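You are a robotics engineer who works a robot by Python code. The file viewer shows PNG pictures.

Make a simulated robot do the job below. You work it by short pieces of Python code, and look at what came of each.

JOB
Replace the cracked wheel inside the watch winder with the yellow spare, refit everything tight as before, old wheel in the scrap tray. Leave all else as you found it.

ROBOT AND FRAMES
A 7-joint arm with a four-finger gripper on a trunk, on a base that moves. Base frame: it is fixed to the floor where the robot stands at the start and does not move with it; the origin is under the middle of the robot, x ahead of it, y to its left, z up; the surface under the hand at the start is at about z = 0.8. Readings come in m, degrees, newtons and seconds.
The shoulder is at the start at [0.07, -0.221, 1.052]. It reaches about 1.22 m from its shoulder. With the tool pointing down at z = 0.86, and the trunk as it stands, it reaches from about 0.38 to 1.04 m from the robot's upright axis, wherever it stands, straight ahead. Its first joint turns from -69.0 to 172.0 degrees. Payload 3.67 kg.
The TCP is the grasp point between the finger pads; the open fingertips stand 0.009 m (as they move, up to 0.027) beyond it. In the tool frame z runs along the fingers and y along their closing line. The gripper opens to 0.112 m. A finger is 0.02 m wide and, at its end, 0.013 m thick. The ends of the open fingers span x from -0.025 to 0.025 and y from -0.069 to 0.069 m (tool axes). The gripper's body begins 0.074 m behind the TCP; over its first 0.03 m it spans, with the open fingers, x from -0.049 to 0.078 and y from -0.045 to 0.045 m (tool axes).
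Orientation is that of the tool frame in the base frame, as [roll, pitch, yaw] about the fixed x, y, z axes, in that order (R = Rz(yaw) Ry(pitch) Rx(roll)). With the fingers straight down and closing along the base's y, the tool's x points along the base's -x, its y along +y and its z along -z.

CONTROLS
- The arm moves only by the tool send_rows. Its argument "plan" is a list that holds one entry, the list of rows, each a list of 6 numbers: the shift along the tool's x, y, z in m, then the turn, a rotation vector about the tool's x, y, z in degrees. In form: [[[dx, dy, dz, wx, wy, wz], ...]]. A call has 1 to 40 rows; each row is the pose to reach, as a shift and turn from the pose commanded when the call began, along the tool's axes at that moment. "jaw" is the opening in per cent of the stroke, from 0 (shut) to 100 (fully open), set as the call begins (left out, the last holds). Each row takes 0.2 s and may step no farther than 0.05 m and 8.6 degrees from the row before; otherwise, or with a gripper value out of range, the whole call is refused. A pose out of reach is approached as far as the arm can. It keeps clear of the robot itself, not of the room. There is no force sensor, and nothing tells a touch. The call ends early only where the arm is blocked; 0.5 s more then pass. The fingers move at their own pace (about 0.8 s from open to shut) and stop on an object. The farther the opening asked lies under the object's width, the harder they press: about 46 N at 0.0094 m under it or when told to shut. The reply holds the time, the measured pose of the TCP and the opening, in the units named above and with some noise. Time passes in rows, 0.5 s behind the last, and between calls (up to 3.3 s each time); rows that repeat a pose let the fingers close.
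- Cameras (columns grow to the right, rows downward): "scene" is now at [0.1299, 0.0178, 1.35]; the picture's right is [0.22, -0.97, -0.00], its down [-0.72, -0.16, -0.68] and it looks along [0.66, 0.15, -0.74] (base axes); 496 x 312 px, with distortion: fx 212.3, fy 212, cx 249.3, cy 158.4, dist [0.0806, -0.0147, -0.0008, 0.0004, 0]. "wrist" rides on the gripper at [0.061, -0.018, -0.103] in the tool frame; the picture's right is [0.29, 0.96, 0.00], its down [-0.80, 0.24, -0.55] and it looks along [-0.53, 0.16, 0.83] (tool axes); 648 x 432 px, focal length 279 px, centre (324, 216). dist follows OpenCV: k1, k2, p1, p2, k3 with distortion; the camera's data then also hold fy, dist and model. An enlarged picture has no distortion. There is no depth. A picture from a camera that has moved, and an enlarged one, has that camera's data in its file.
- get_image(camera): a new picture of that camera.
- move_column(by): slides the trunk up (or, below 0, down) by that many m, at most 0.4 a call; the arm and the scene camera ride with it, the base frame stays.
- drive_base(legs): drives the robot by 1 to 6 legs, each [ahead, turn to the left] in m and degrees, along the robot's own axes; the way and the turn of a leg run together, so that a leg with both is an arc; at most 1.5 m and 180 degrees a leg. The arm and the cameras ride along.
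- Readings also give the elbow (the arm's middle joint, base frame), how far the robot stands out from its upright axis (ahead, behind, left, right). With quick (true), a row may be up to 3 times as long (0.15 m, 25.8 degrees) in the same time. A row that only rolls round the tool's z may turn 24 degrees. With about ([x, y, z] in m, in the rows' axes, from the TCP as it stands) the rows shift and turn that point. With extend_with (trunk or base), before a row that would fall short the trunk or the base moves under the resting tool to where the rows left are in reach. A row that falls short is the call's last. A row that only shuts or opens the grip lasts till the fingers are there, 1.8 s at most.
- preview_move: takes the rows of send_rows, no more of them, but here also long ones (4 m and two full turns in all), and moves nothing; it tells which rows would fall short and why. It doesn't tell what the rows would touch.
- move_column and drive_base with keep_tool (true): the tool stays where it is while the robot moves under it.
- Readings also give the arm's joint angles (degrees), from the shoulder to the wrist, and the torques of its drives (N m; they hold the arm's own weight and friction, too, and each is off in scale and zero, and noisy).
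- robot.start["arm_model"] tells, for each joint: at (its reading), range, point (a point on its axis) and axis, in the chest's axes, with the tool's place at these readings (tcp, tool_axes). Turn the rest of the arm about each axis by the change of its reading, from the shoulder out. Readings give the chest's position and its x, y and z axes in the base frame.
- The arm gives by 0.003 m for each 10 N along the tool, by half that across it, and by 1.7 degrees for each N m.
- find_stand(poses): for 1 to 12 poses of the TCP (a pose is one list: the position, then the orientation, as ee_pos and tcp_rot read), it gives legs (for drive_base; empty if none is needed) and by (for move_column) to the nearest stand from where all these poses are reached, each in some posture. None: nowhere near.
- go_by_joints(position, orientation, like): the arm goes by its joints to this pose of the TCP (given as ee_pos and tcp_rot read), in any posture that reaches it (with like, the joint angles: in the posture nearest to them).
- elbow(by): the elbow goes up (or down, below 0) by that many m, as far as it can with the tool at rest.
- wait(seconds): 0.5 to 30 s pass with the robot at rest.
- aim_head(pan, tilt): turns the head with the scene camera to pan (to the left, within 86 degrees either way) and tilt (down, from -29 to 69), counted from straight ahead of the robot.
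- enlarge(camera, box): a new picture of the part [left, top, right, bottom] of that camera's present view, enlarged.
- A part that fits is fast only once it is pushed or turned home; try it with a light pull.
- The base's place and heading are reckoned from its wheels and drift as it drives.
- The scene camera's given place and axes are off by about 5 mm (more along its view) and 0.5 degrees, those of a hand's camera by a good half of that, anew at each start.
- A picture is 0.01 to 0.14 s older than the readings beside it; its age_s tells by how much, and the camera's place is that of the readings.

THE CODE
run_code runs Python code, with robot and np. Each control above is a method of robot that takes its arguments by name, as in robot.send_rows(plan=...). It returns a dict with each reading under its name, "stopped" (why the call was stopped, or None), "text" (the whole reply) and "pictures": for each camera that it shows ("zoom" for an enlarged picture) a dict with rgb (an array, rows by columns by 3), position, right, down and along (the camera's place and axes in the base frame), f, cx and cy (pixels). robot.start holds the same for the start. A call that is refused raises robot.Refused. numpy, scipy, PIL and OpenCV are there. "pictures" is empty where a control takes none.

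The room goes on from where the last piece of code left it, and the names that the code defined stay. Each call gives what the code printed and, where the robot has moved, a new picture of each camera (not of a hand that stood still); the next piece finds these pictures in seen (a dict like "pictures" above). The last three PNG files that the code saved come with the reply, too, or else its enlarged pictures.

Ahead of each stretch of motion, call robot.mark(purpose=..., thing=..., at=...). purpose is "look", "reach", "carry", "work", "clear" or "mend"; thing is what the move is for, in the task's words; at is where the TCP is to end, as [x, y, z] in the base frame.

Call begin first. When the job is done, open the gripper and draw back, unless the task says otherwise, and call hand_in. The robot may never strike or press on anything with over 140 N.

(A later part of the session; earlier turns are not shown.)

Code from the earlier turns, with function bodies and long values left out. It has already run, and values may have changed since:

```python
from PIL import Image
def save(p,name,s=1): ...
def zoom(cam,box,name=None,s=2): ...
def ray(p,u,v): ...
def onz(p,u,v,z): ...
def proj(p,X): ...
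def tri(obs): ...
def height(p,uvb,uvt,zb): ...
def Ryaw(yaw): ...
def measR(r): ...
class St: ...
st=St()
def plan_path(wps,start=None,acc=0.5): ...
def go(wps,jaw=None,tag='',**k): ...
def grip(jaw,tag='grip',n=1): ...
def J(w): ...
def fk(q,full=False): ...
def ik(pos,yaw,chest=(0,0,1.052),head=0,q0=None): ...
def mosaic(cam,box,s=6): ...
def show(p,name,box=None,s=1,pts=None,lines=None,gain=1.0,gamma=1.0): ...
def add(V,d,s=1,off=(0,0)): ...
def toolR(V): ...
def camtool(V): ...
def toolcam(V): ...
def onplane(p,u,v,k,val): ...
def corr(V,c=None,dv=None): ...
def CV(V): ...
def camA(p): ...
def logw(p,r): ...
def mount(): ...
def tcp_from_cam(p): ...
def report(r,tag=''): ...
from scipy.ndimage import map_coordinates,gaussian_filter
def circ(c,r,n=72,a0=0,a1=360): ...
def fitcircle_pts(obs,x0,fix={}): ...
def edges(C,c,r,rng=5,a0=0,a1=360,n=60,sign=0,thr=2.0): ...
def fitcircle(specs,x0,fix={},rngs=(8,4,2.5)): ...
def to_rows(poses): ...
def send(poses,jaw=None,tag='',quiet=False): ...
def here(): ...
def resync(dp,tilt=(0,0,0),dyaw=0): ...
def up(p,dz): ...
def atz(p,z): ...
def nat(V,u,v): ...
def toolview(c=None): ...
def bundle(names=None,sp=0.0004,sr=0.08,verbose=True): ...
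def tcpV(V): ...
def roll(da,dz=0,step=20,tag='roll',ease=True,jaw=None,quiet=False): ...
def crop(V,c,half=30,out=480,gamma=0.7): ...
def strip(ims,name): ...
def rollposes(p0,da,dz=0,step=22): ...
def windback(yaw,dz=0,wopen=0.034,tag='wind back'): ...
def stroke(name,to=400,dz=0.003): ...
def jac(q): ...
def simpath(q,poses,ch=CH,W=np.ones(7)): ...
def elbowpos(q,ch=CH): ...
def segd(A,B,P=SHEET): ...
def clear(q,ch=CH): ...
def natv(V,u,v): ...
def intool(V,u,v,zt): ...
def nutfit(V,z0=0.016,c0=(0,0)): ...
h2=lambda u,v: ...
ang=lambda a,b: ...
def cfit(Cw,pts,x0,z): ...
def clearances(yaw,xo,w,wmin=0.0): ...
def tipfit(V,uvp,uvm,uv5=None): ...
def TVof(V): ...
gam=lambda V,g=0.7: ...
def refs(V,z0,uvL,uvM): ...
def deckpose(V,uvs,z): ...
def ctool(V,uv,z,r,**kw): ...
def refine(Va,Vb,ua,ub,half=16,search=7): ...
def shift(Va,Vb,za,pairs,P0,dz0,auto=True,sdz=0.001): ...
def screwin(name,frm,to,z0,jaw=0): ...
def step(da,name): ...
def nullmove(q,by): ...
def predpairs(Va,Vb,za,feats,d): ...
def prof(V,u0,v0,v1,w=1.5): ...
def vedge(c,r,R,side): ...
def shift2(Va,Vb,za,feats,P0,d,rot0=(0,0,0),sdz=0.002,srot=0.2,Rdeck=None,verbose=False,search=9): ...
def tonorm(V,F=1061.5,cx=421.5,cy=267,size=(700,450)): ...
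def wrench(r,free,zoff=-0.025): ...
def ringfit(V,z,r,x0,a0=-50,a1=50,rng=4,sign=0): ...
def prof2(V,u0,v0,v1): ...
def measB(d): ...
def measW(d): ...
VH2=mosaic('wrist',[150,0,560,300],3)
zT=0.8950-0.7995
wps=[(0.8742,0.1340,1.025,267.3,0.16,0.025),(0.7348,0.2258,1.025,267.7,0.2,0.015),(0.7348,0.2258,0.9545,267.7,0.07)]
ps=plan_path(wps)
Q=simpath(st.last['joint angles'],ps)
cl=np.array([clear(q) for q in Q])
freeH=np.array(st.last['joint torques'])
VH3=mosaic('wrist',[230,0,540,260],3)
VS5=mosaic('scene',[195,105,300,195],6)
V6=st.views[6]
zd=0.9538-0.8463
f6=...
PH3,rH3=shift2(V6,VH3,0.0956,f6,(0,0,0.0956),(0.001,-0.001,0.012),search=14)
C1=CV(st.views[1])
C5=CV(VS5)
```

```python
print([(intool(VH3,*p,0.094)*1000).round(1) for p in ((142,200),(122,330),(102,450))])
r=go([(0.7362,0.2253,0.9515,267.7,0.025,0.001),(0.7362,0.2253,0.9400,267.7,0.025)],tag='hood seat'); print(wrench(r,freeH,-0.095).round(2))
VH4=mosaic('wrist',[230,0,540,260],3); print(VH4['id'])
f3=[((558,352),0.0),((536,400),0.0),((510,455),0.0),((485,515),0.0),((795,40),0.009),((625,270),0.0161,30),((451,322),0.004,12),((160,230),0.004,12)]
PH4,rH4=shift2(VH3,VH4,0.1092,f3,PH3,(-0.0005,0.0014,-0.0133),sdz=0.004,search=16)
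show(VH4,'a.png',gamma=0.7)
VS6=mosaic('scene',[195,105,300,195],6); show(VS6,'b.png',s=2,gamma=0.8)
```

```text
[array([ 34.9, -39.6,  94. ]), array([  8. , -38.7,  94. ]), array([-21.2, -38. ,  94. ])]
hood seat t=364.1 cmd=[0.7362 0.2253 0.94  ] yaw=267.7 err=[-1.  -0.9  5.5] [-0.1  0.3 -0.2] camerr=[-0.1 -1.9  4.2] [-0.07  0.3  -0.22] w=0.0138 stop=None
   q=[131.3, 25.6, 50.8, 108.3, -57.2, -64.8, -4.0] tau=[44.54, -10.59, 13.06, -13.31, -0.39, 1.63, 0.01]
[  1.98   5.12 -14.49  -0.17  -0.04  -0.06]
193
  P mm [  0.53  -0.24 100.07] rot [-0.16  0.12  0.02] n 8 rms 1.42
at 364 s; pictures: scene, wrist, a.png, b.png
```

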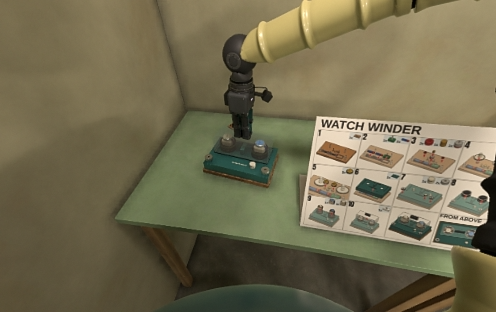

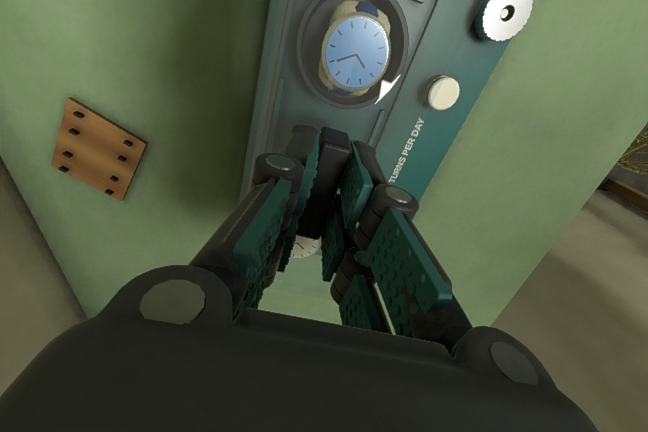

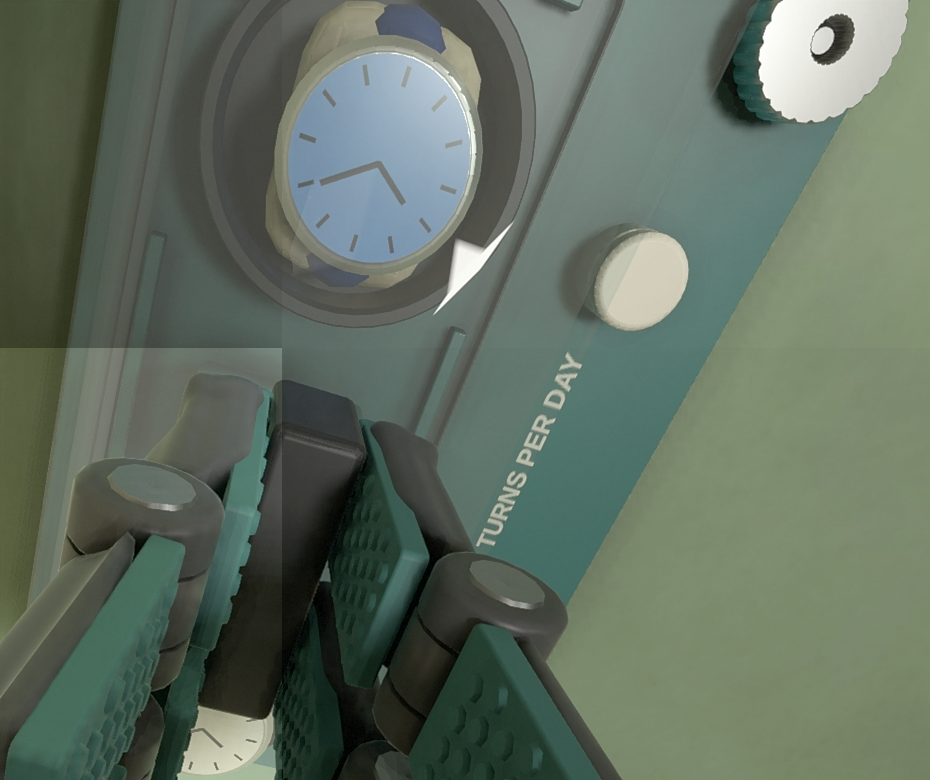

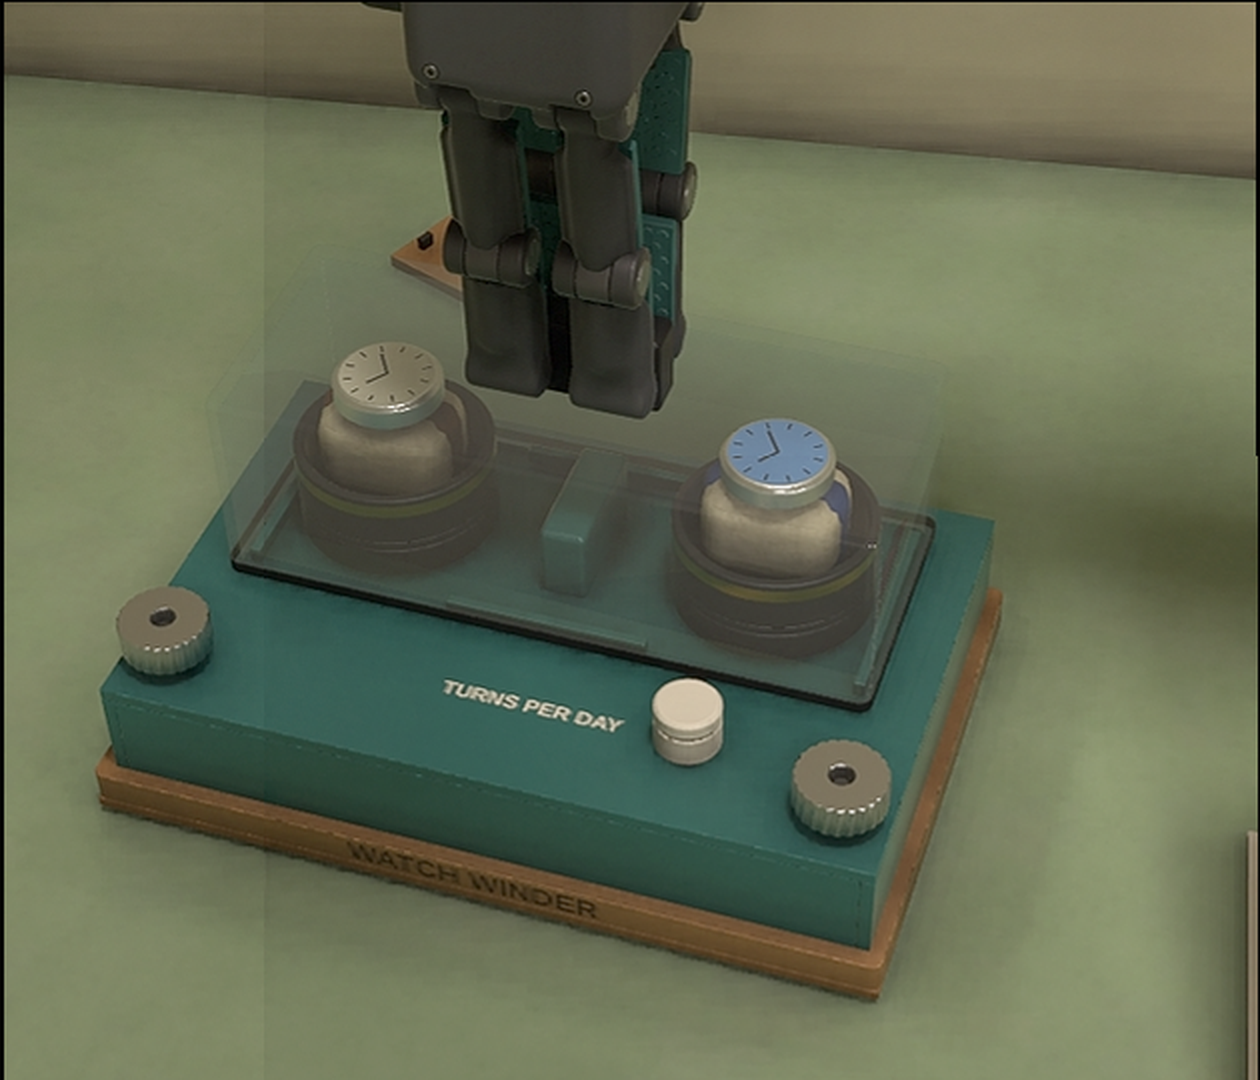

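```python
VH5=mosaic('wrist',[240,0,450,160],6); show(VH5,'a.png',gamma=0.7,gain=1.3)
z=0.10007-0.004
VS7=mosaic('scene',[208,132,290,174],6)
a=np.asarray(VS7['rgb']).astype(float); 
show(VS7,'b.png',s=3,gamma=0.75,gain=1.8)
V1=st.views[1]; print(V1['f'],V1['cx'],V1['cy'],VS7['f'],VS7['cx'],VS7['cy'])
show(V1,'c.png',box=(105,168,597,420),s=3,gamma=0.75,gain=1.8)
```

```text
1273.8000000000002 355.80000000000007 290.40000000000003 1273.8000000000002 247.80000000000007 158.40000000000003
at 364 s; pictures: a.png, b.png, c.png
```

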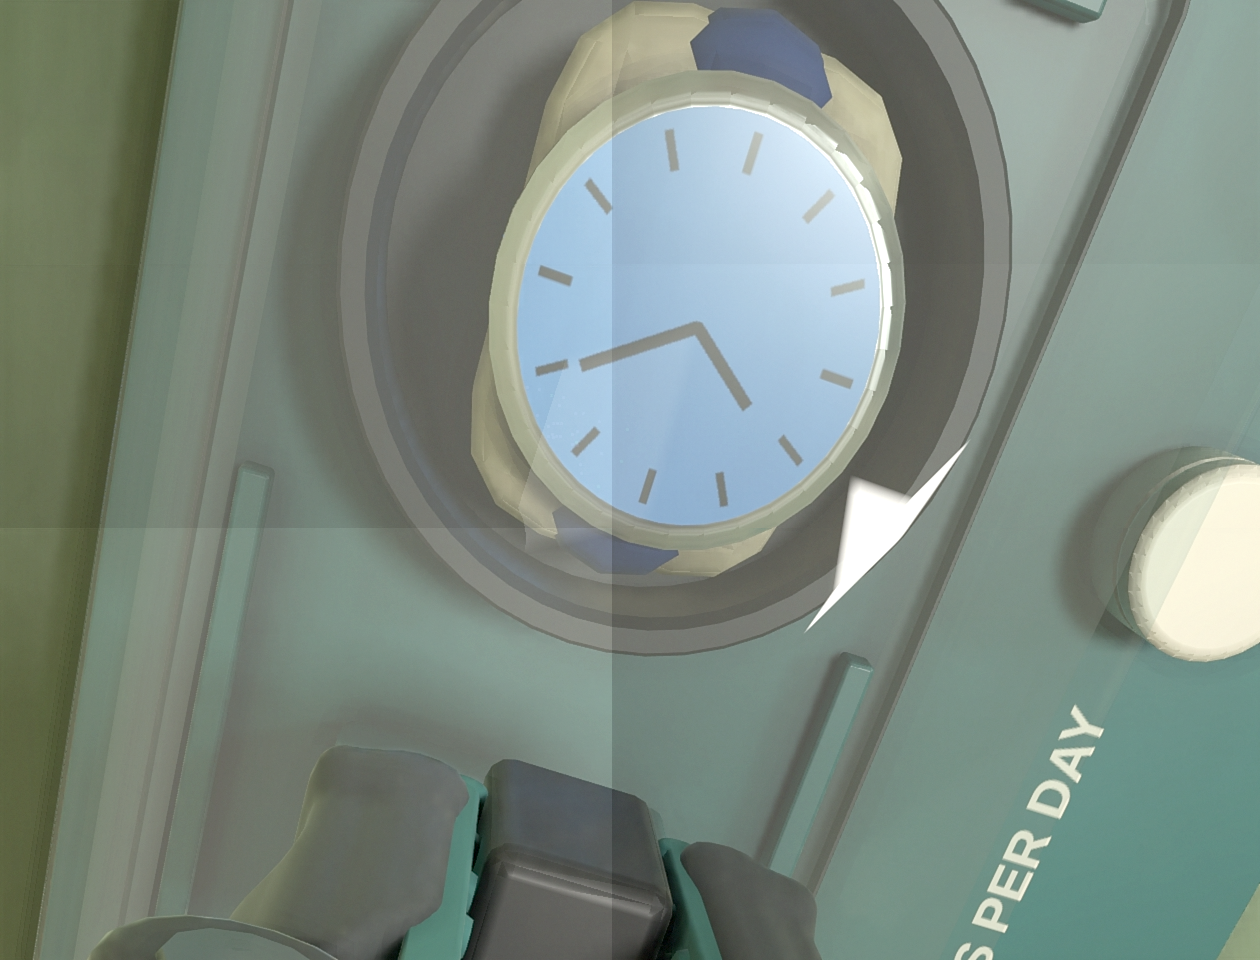

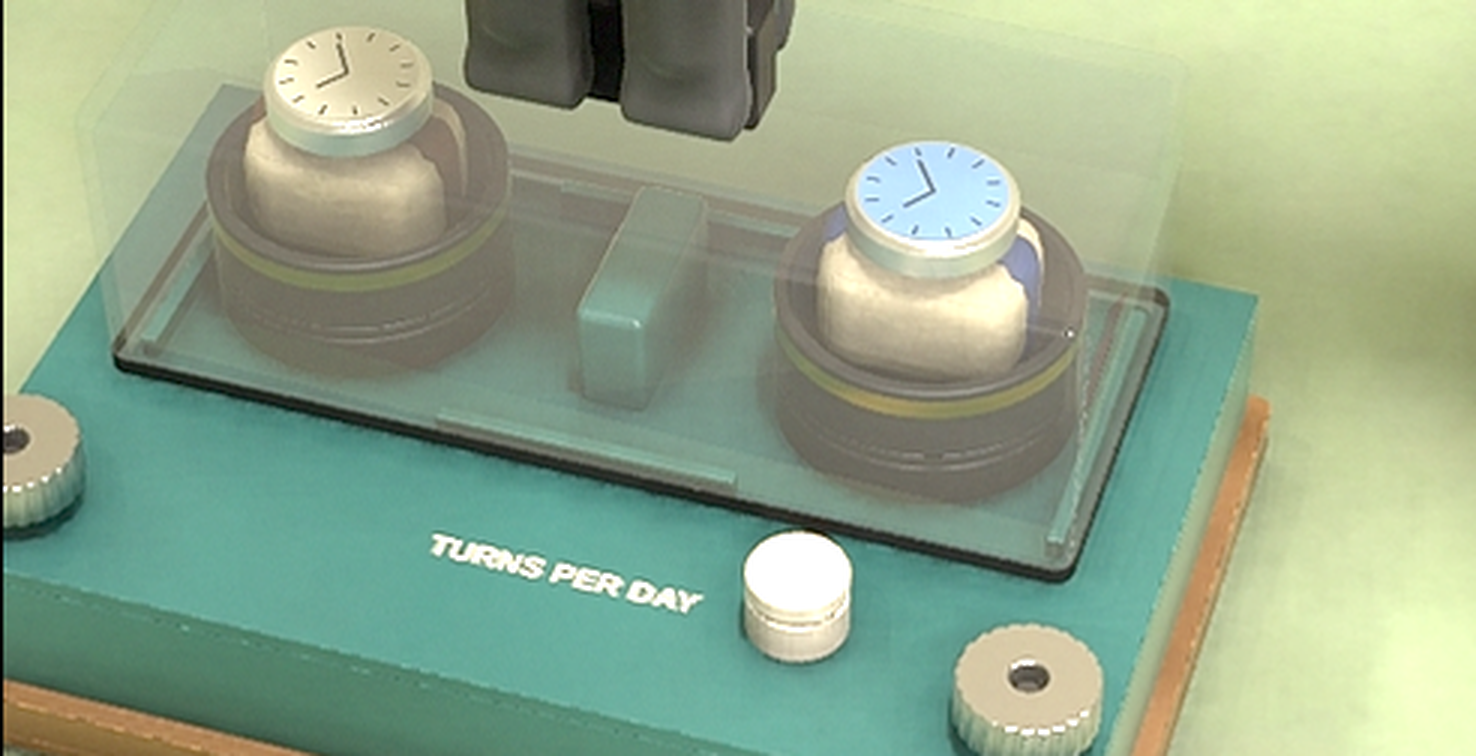

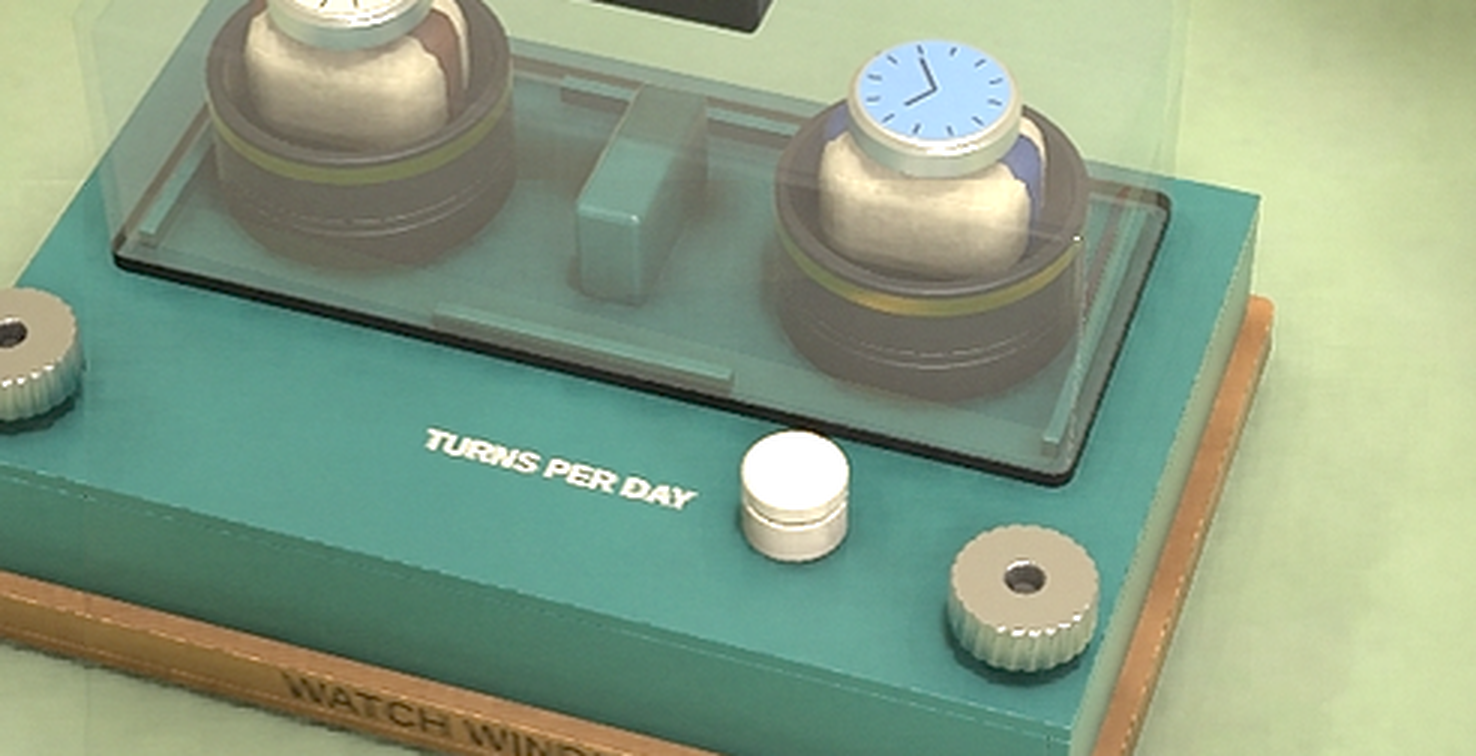

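```python
z=0.0960
for nm,p in (('front rib outer',(872,669)),('front rib outer2',(803,868)),('front band inner',(893,660)),('front band inner2',(1000,395)),('front band inner3',(1165,2)),('back rib outer',(243,470)),('back rib outer2',(160,905)),('back rib inner',(272,475)),('back band inner',(222,470)),('back band inner2',(292,5)),('back band inner3',(146,880))): print(nm,(intool(VH5,*p,z)*1000).round(1))
show(VH5,'a.png',box=(60,380,360,940),s=2,gamma=0.9,gain=1.7)
a=np.asarray(VH5['rgb']).astype(float).mean(2)
for v in (300,500,600,750):
    row=np.mean([np.roll(a[v+k],int(round(k*0.18))) for k in range(-10,11)],0); u0=int(330-v*0.19)
    print(v,u0-130,np.round(row[u0-130:u0+50:3]).astype(int).tolist())
```

```text
front rib outer [29.5 36.5 96. ]
front rib outer2 [ 5.6 38.  96. ]
front band inner [31.2 38.4 96. ]
front band inner2 [59. 38. 96.]
front band inner3 [93.2 38.2 96. ]
back rib outer [ 28.7 -36.6  96. ]
back rib outer2 [-22.1 -36.2  96. ]
back rib inner [ 29.2 -33.5  96. ]
back band inner [ 28.1 -38.7  96. ]
back band inner2 [ 69.  -40.4  96. ]
back band inner3 [-19.4 -38.5  96. ]
300 143 [64, 65, 66, 67, 66, 68, 68, 68, 67, 67, 67, 67, 67, 67, 72, 73, 73, 73, 74, 74, 75, 74, 74, 74, 74, 74, 73, 70, 67, 70, 67, 61, 74, 76, 75, 75, 74, 73, 73, 73, 72, 67, 66, 64, 63, 60, 58, 56, 56, 54, 55, 55, 54, 55, 55, 55, 55, 54, 53, 53]
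500 105 [49, 53, 60, 62, 62, 63, 63, 64, 64, 64, 64, 65, 65, 64, 64, 68, 70, 71, 71, 72, 72, 73, 73, 71, 72, 72, 72, 71, 68, 67, 66, 61, 60, 73, 73, 72, 71, 70, 69, 68, 65, 53, 49, 64, 69, 71, 71, 71, 71, 71, 71, 71, 70, 60, 58, 60, 61, 61, 62, 63]
600 86 [34, 58, 55, 68, 72, 73, 74, 74, 74, 74, 75, 74, 75, 74, 73, 73, 78, 80, 81, 81, 81, 82, 81, 80, 81, 80, 81, 80, 78, 76, 75, 71, 68, 82, 82, 80, 79, 77, 76, 75, 73, 59, 56, 70, 77, 79, 79, 78, 78, 79, 78, 78, 74, 66, 64, 67, 66, 67, 68, 69]
750 57 [33, 34, 33, 55, 54, 64, 65, 66, 67, 66, 66, 66, 66, 67, 66, 66, 65, 69, 73, 74, 74, 75, 75, 75, 74, 75, 75, 76, 76, 75, 75, 69, 68, 73, 75, 74, 73, 72, 71, 69, 68, 55, 55, 70, 66, 67, 67, 66, 66, 66, 66, 65, 63, 58, 57, 55, 55, 55, 55, 56]
at 364 s; pictures: a.png
```

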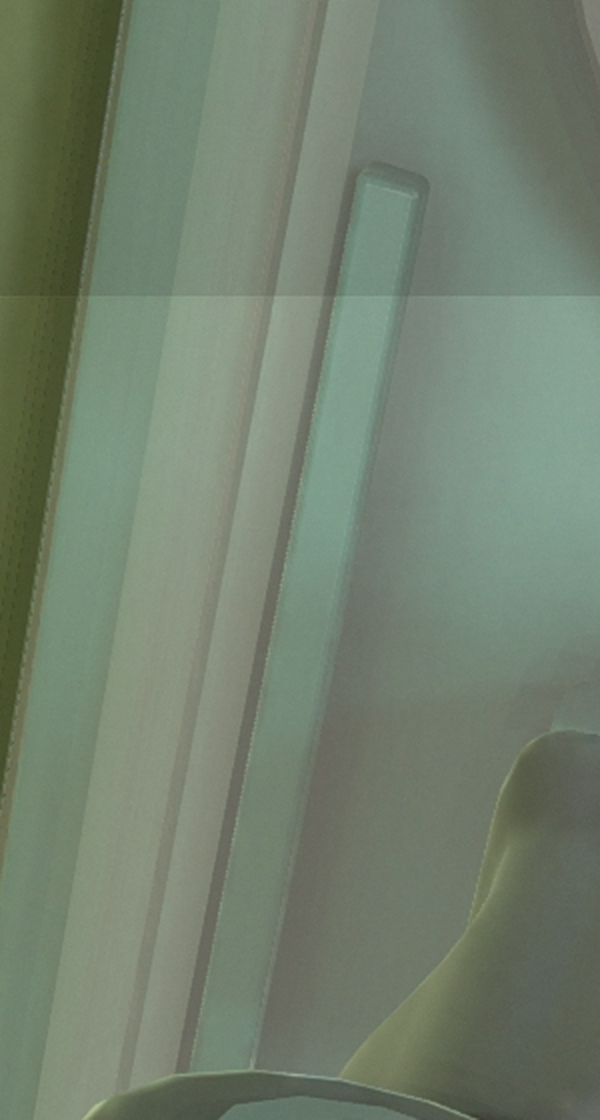

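```python
def enh(V,c,half,out=640):
    im=np.asarray(crop(V,c,half,out,1.0)).astype(float); lo,hi=np.percentile(im,1),np.percentile(im,92); return Image.fromarray((np.clip((im-lo)/(hi-lo),0,1)*255).astype(np.uint8))
strip([enh(V6,(386,118),24),enh(VH5,(383,116),24)],'a.png')
strip([enh(V6,(424,14),20),enh(VH5,(424,14),20)],'b.png')
strip([enh(V6,(275,92),24),enh(VH5,(275,90),24)],'c.png')
```

```text
at 364 s; pictures: a.png, b.png, c.png
```

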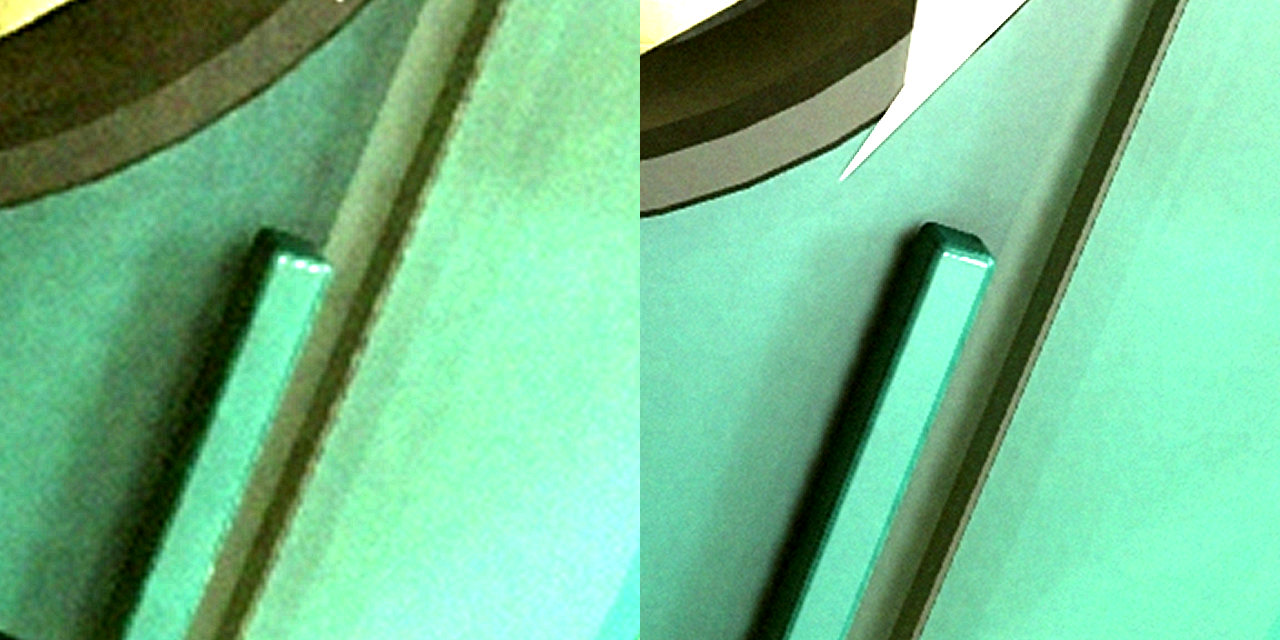

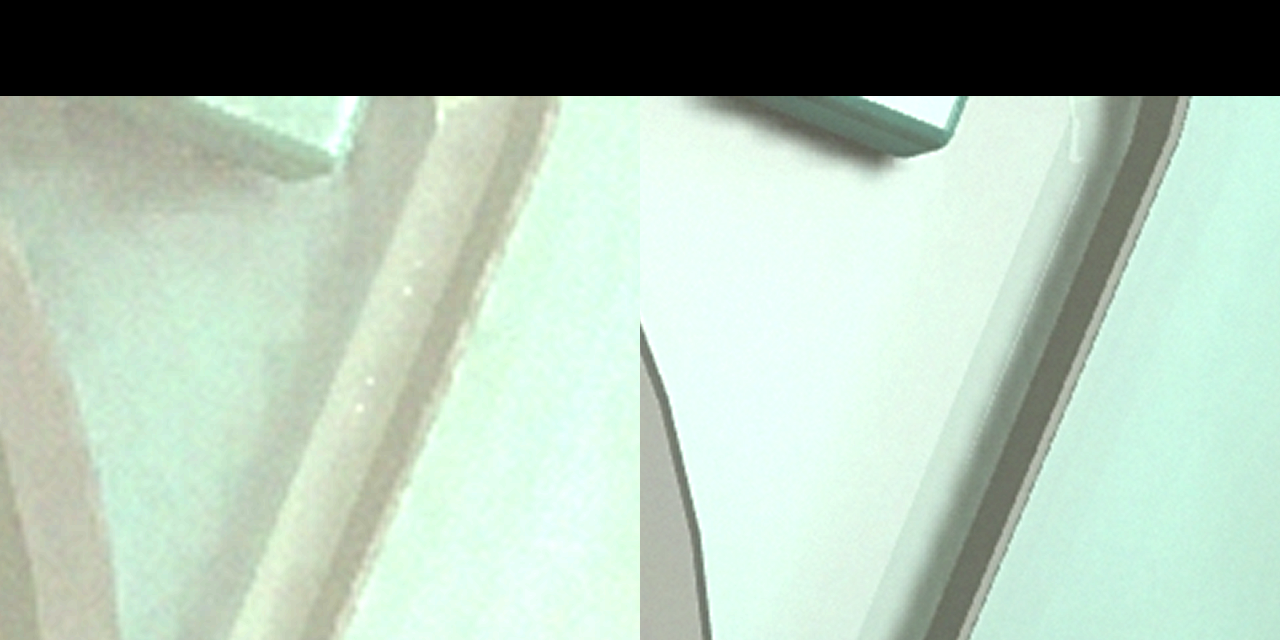

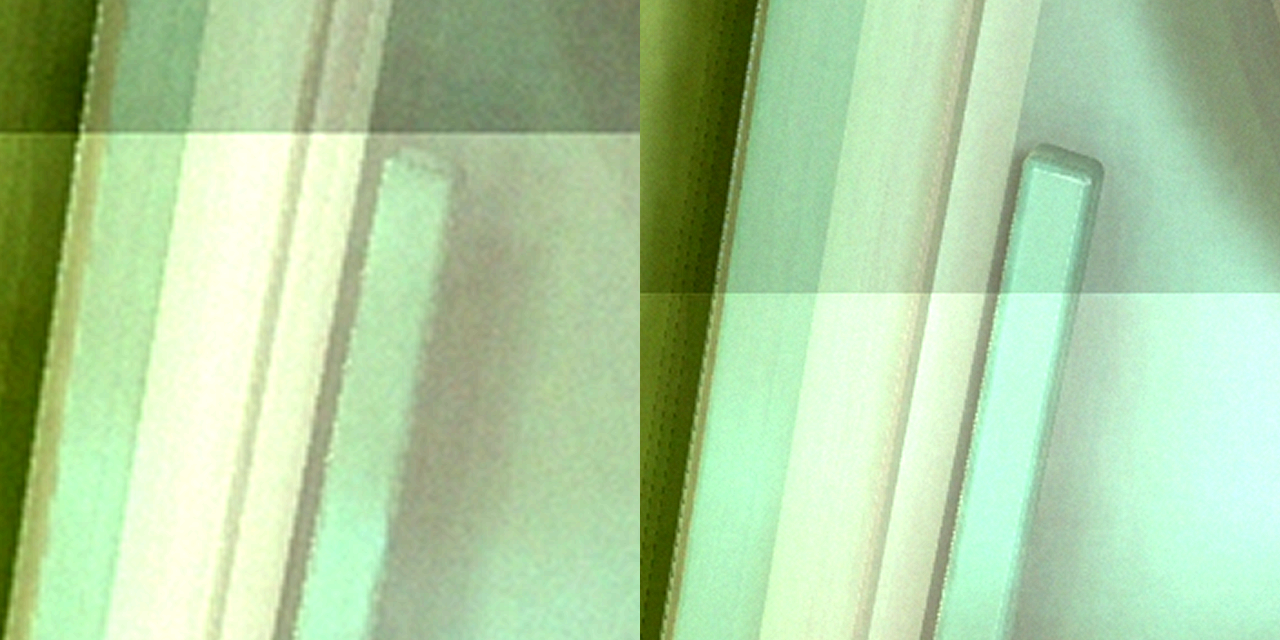

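```python
def cmp_scene(Va,Vb,items):
    F=1273.8; A=tonorm(Va,F,355.8,290.4,(630,540)); B=tonorm(Vb,F,355.8,290.4,(630,540)); out={}
    for n,p,h in items:
        u,sc=refine(A,B,p,p,half=h,search=8); out[n]=u-p; print(f'{n:10s}',(u-p).round(2),round(sc,2))
    return out
items=[('text',(290,324),16),('ribF_R',(345,291),5),('ribF_L',(254,274),5),('nutR',(446,366),26),('nutL',(108,285),24),('knob',(370,340),14),('handle',(310,240),14),('deckBR',(520,234),8),
       ('rimFL',(146,255),7),('rimFR',(458,326),7),('rimBR',(492,235),6),('watchW',(221,157),22),('watchB',(416,197),22),('cupW',(225,225),24),('cupB',(410,270),24)]
o=cmp_scene(V1,VS6,items)
# rim line against the text, by brightness profiles
F=1273.8; A=tonorm(V1,F,355.8,290.4,(630,540))['rgb'].astype(float).mean(2); B=tonorm(VS6,F,355.8,290.4,(630,540))['rgb'].astype(float).mean(2)
for u in (170,220,280,330,410,440):
    v0=257+(u-145)*0.2275; res=[]
    for I_,du in ((A,0),(B,o['text'][0])):
        vs=np.arange(-10,12,0.1); pr=np.mean([map_coordinates(I_,[v0+vs+k*0.2275,np.full_like(vs,u+du+k)],order=1) for k in range(-8,9)],0); g=np.gradient(pr); res.append(vs[g.argmax()] if 0 else np.sum(vs*np.clip(np.percentile(pr,25)-pr,0,None))/np.sum(np.clip(np.percentile(pr,25)-pr,0,None)))
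    print(u,round(res[1]-res[0]-o['text'][1],2))
```

```text
text       [ 4.96 -1.29] 0.96
ribF_R     [ 4.03 -1.54] 0.93
ribF_L     [ 7.18 -0.92] 0.94
nutR       [ 5.06 -3.18] 0.94
nutL       [ 3.57 -0.49] 0.94
knob       [ 4.05 -2.65] 0.98
handle     [ 3.68 -0.87] 0.93
deckBR     [ 2.28 -2.87] 0.98
rimFL      [ 3.02 -2.  ] 0.99
rimFR      [ 3.41 -3.76] 0.95
rimBR      [ 2.95 -3.44] 0.89
watchW     [2.45 0.15] 0.69
watchB     [ 2.31 -2.28] 0.89
cupW       [ 2.04 -0.63] 0.96
cupB       [ 2.71 -2.11] 0.99
170 -0.48
220 -0.83
280 -1.18
330 -1.53
410 -2.15
440 -2.34
at 364 s; pictures: none, as the robot has not moved
```

```python
robot.mark(purpose='work',thing='press the hood home',at=[0.7358,0.2248,0.9365])
r=go([(0.7358,0.2248,0.9365,267.7,0.02)],tag='hood press'); print(wrench(r,freeH,-0.095).round(2))
VH6=mosaic('wrist',[230,0,540,260],3)
f4=[((570,365),0.0),((547,415),0.0),((520,470),0.0),((493,530),0.0),((822,40),0.009),((642,280),0.0161,30),((457,333),0.004,12),((157,240),0.004,12),((380,165),0.052,30)]
PH6,rH6=shift2(VH4,VH6,0.099,f4,(0,0,0.099),(0,0,0),sdz=0.004,search=10)
print('hood in grip',[ (refine(VH4,VH6,p,p,half=16)[0]-p).round(1) for p in ((280,388),(355,455),(265,712))])
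VS8=mosaic('scene',[195,105,300,195],6); o=cmp_scene(V1,VS8,items[:3]+items[7:11])
strip([enh(VH5,(383,116),24),enh(VH6,(383,116),24)],'a.png')
```

```text
hood press t=364.5 cmd=[0.7358 0.2248 0.9365] yaw=267.7 err=[-0.8 -0.5  8.9] [ 0.2  0.1 -0.2] camerr=[-1.  -0.1  7.4] [ 0.14  0.1  -0.19] w=0.0138 stop=None
   q=[131.4, 25.6, 50.8, 108.4, -57.3, -64.6, -4.0] tau=[38.75, -11.45, 10.26, -9.95, -0.14, 0.84, -0.09]
[  0.27   3.34 -21.98  -0.25  -0.14   0.04]
  P mm [ 0.06  0.04 98.87] rot [-0.05  0.01 -0.  ] n 9 rms 0.17
hood in grip [array([-0.1,  0. ]), array([-0.1,  0.1]), array([0. , 0.1])]
text       [ 5.17 -1.36] 0.95
ribF_R     [ 4.22 -1.62] 0.94
ribF_L     [ 3.91 -1.77] 0.95
deckBR     [ 2.26 -2.82] 0.98
rimFL      [ 3.2  -2.01] 0.98
rimFR      [ 3.57 -3.94] 0.95
rimBR      [ 3.04 -3.41] 0.9
at 365 s; pictures: scene, wrist, a.png
```

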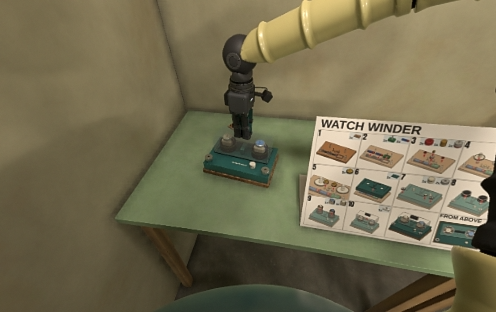

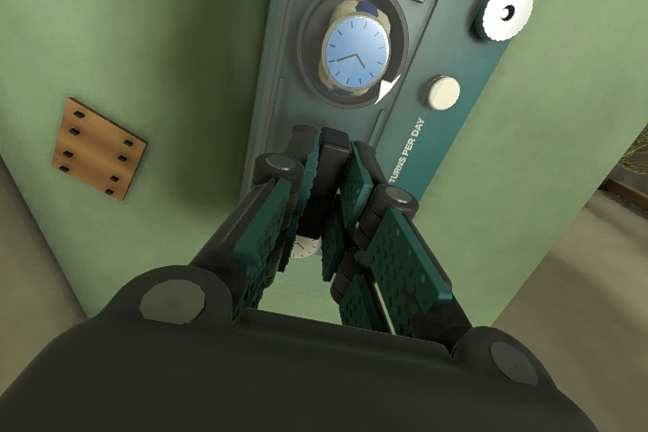

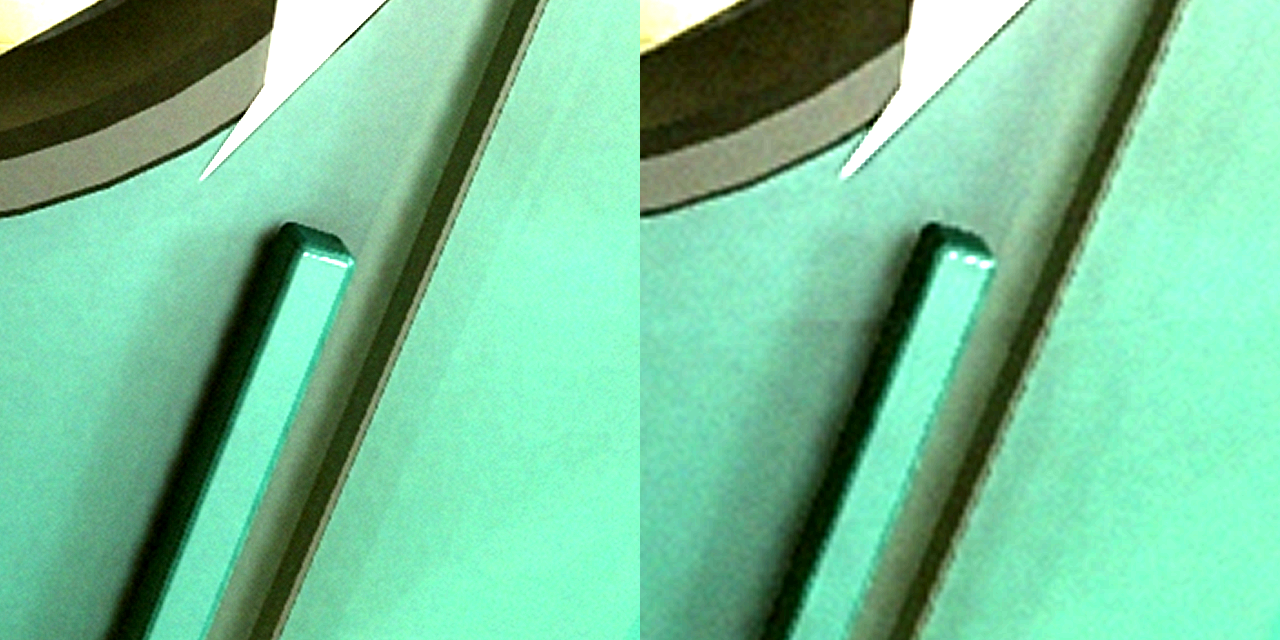

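```python
go([(0.7356,0.2249,0.9438,267.7,0.04)],tag='hood ease',quiet=True)
robot.mark(purpose='clear',thing='hood',at=[0.70,0.26,1.10])
grip(J(0.04),'hood release2')
VH7=mosaic('wrist',[230,0,540,260],3)
wps=[(0.7356,0.2249,1.0,267.7,0.14,0.03),(0.70,0.26,1.10,267.7,0.2)]
ps=plan_path(wps); Q=simpath(st.last['joint angles'],ps); cl=np.array([clear(q) for q in Q]); print(cl.min(0).round(3),Q[-1].round(0))
assert cl[:,:5].min()>0.025
send(ps,100,'draw back')
VF=mosaic('scene',[190,110,295,200],6); show(VF,'a.png',s=2)
o=cmp_scene(V1,VF,items+[('hoodhandle',(316,148),40),('peg',(262,92),18)])
VFw=mosaic('wrist',[150,0,560,300],3); show(VFw,'b.png',gamma=0.8)
strip([enh(V6,(386,118),24),enh(VH6,(383,116),24),enh(VH7,(383,116),24)],'c.png')
```

```text
hood release2 t=366.1 cmd=[0.7356 0.2249 0.9438] yaw=267.7 err=[-0.3  0.   1.2] [ 0.1  0.2 -0.2] camerr=[-0.4 -0.8  0.3] [ 0.11  0.2  -0.19] w=0.0396 stop=None
   q=[131.5, 25.5, 50.7, 108.3, -57.1, -64.6, -4.0] tau=[52.53, -7.09, 15.5, -13.64, -0.02, 0.2, 0.0]
[0.211 0.191 0.144 0.152 0.123 1.358] [139.  23.  58. 102. -47. -76.  -6.]
draw back t=368.0 cmd=[0.7  0.26 1.1 ] yaw=267.7 err=[ 0.5  0.4 -1.1] [ 0.3 -0.  -0.2] camerr=[-1.3 -2.4 -0.4] [ 0.26  0.05 -0.32] w=0.1121 stop=None
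   q=[139.3, 23.2, 58.4, 102.5, -47.2, -76.1, -5.1] tau=[48.17, -5.47, 15.07, -17.4, 0.04, 0.11, -0.04]
text       [ 5.8  -1.38] 0.94
ribF_R     [ 4.85 -1.66] 0.97
ribF_L     [ 8.   -1.06] 0.95
nutR       [ 6.01 -3.19] 0.95
nutL       [ 3.85 -0.34] 0.86
knob       [ 4.95 -2.7 ] 0.98
handle     [ 4.49 -1.33] 0.97
deckBR     [ 3.26 -2.84] 0.98
rimFL      [ 3.96 -2.28] 0.92
rimFR      [ 4.58 -3.98] 0.96
rimBR      [ 4.28 -3.5 ] 0.78
watchW     [ 3.33 -0.1 ] 0.95
watchB     [ 3.39 -2.05] 0.95
cupW       [ 4.01 -0.66] 0.98
cupB       [ 4.13 -2.19] 0.99
hoodhandle [ 4.39 -3.21] 0.98
peg        [0.07 0.11] 0.98
at 368 s; pictures: scene, wrist, a.png, b.png, c.png
```

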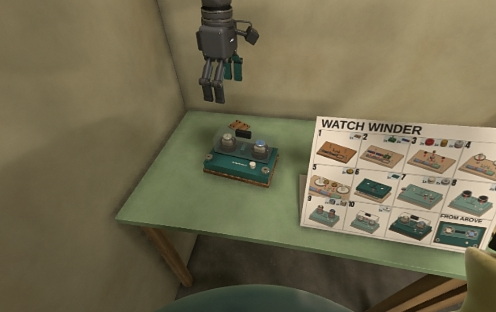

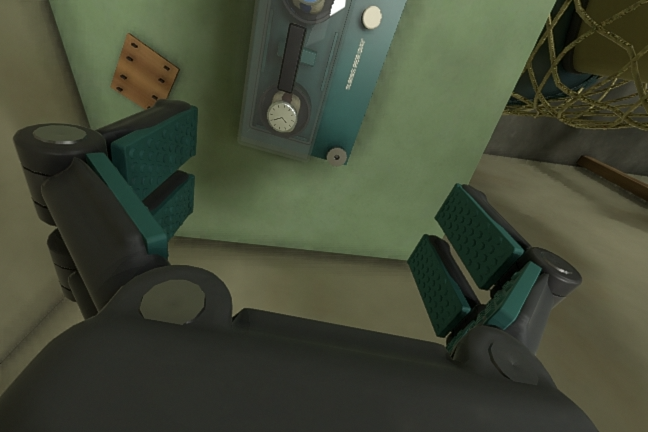

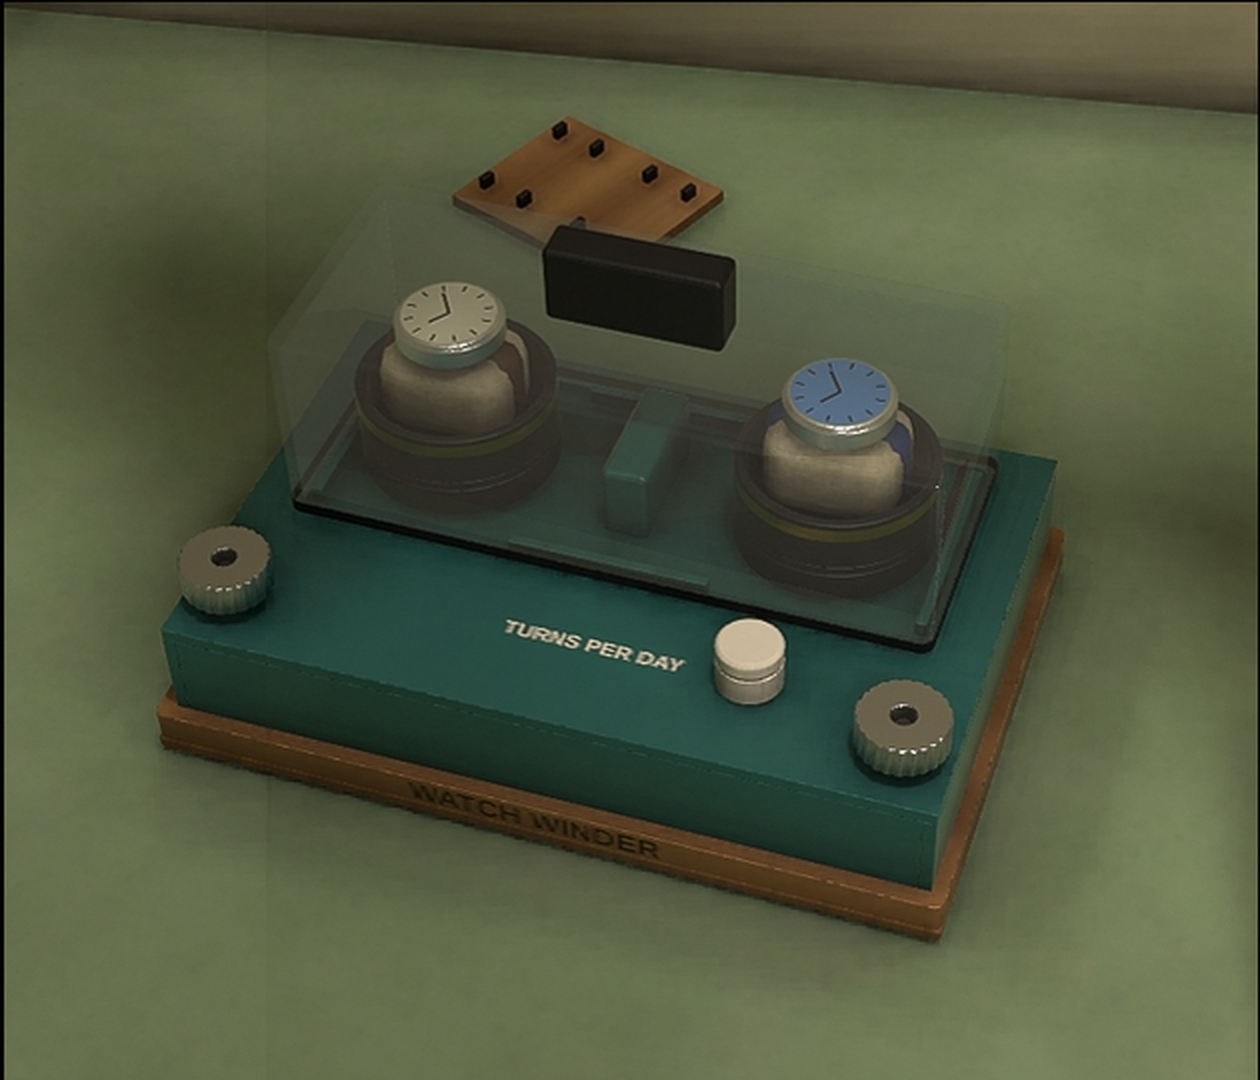

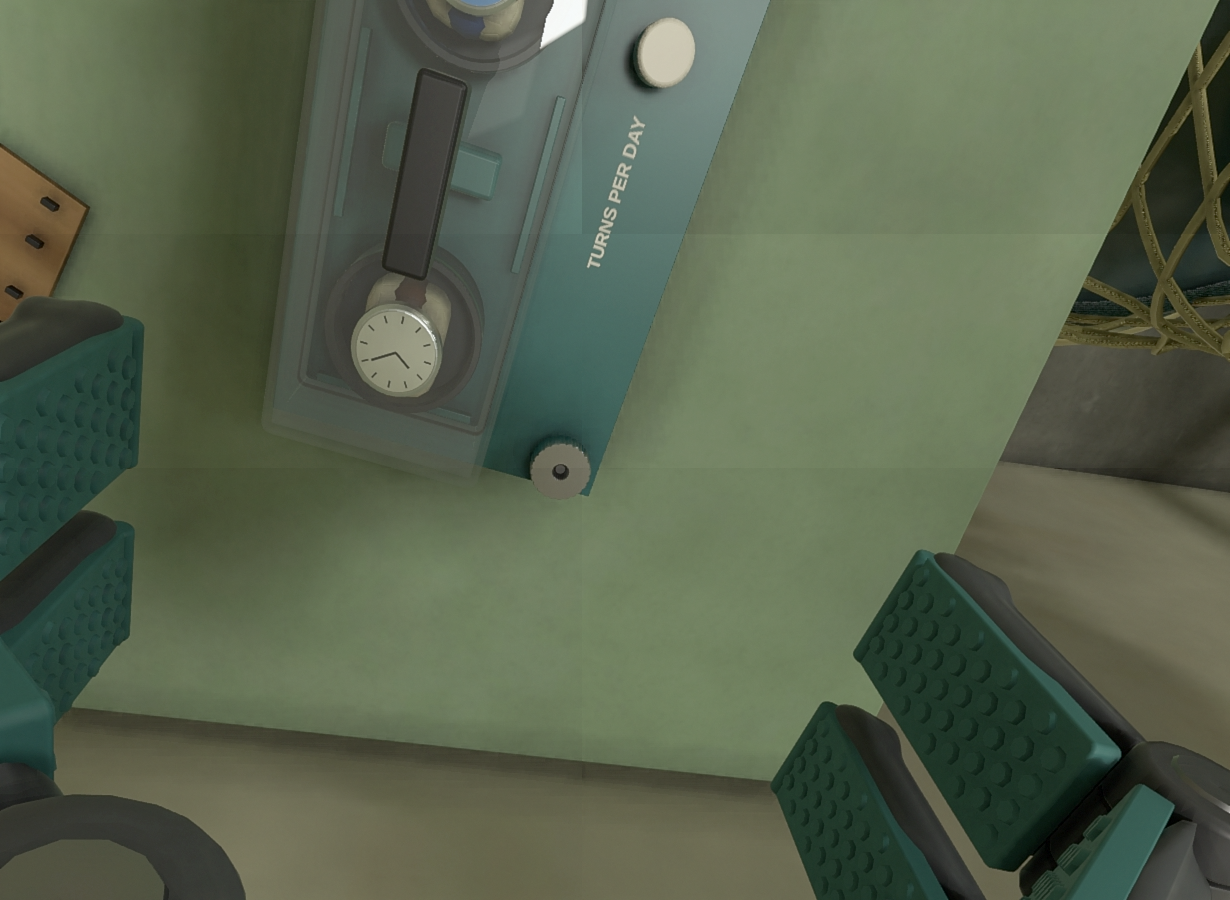

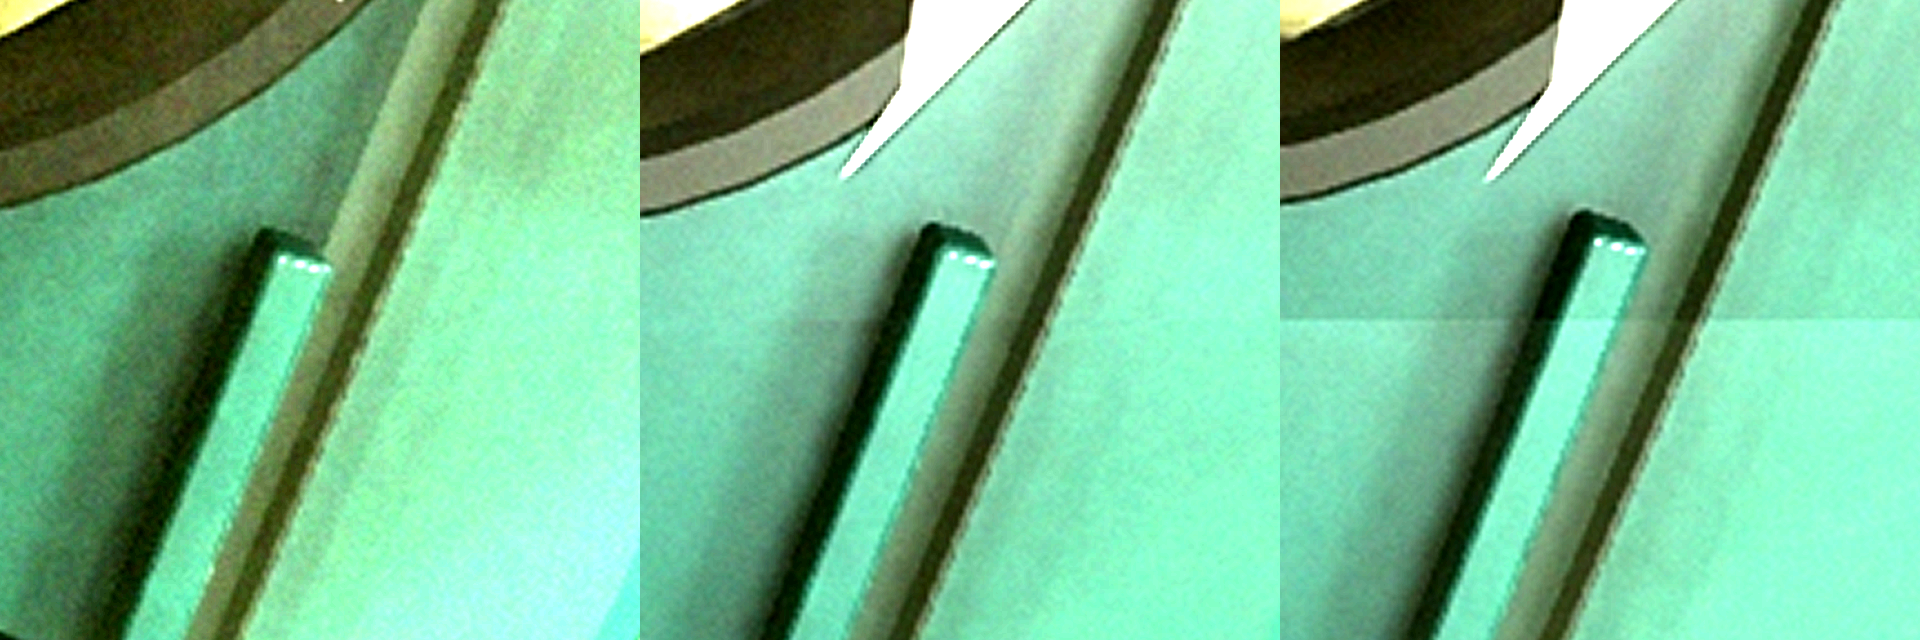

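```python
V3=st.views[3]; show(V3,'a.png',gamma=0.8)
VFz=mosaic('wrist',[230,0,420,175],6); show(VFz,'b.png',gamma=0.8,gain=1.3)
print(V3['f'],V3['cx'],V3['cy'],V3['ee'])
print([ (V['position']).round(4) for V in (V1,VF,VS6)])
```

```text
975.1000000000001 609.0 756.0 [0.7335 0.2237 0.9998]
[array([0.215 , 0.0575, 1.3534]), array([0.2154, 0.0574, 1.3533]), array([0.2143, 0.0571, 1.3536])]
at 368 s; pictures: a.png, b.png
```

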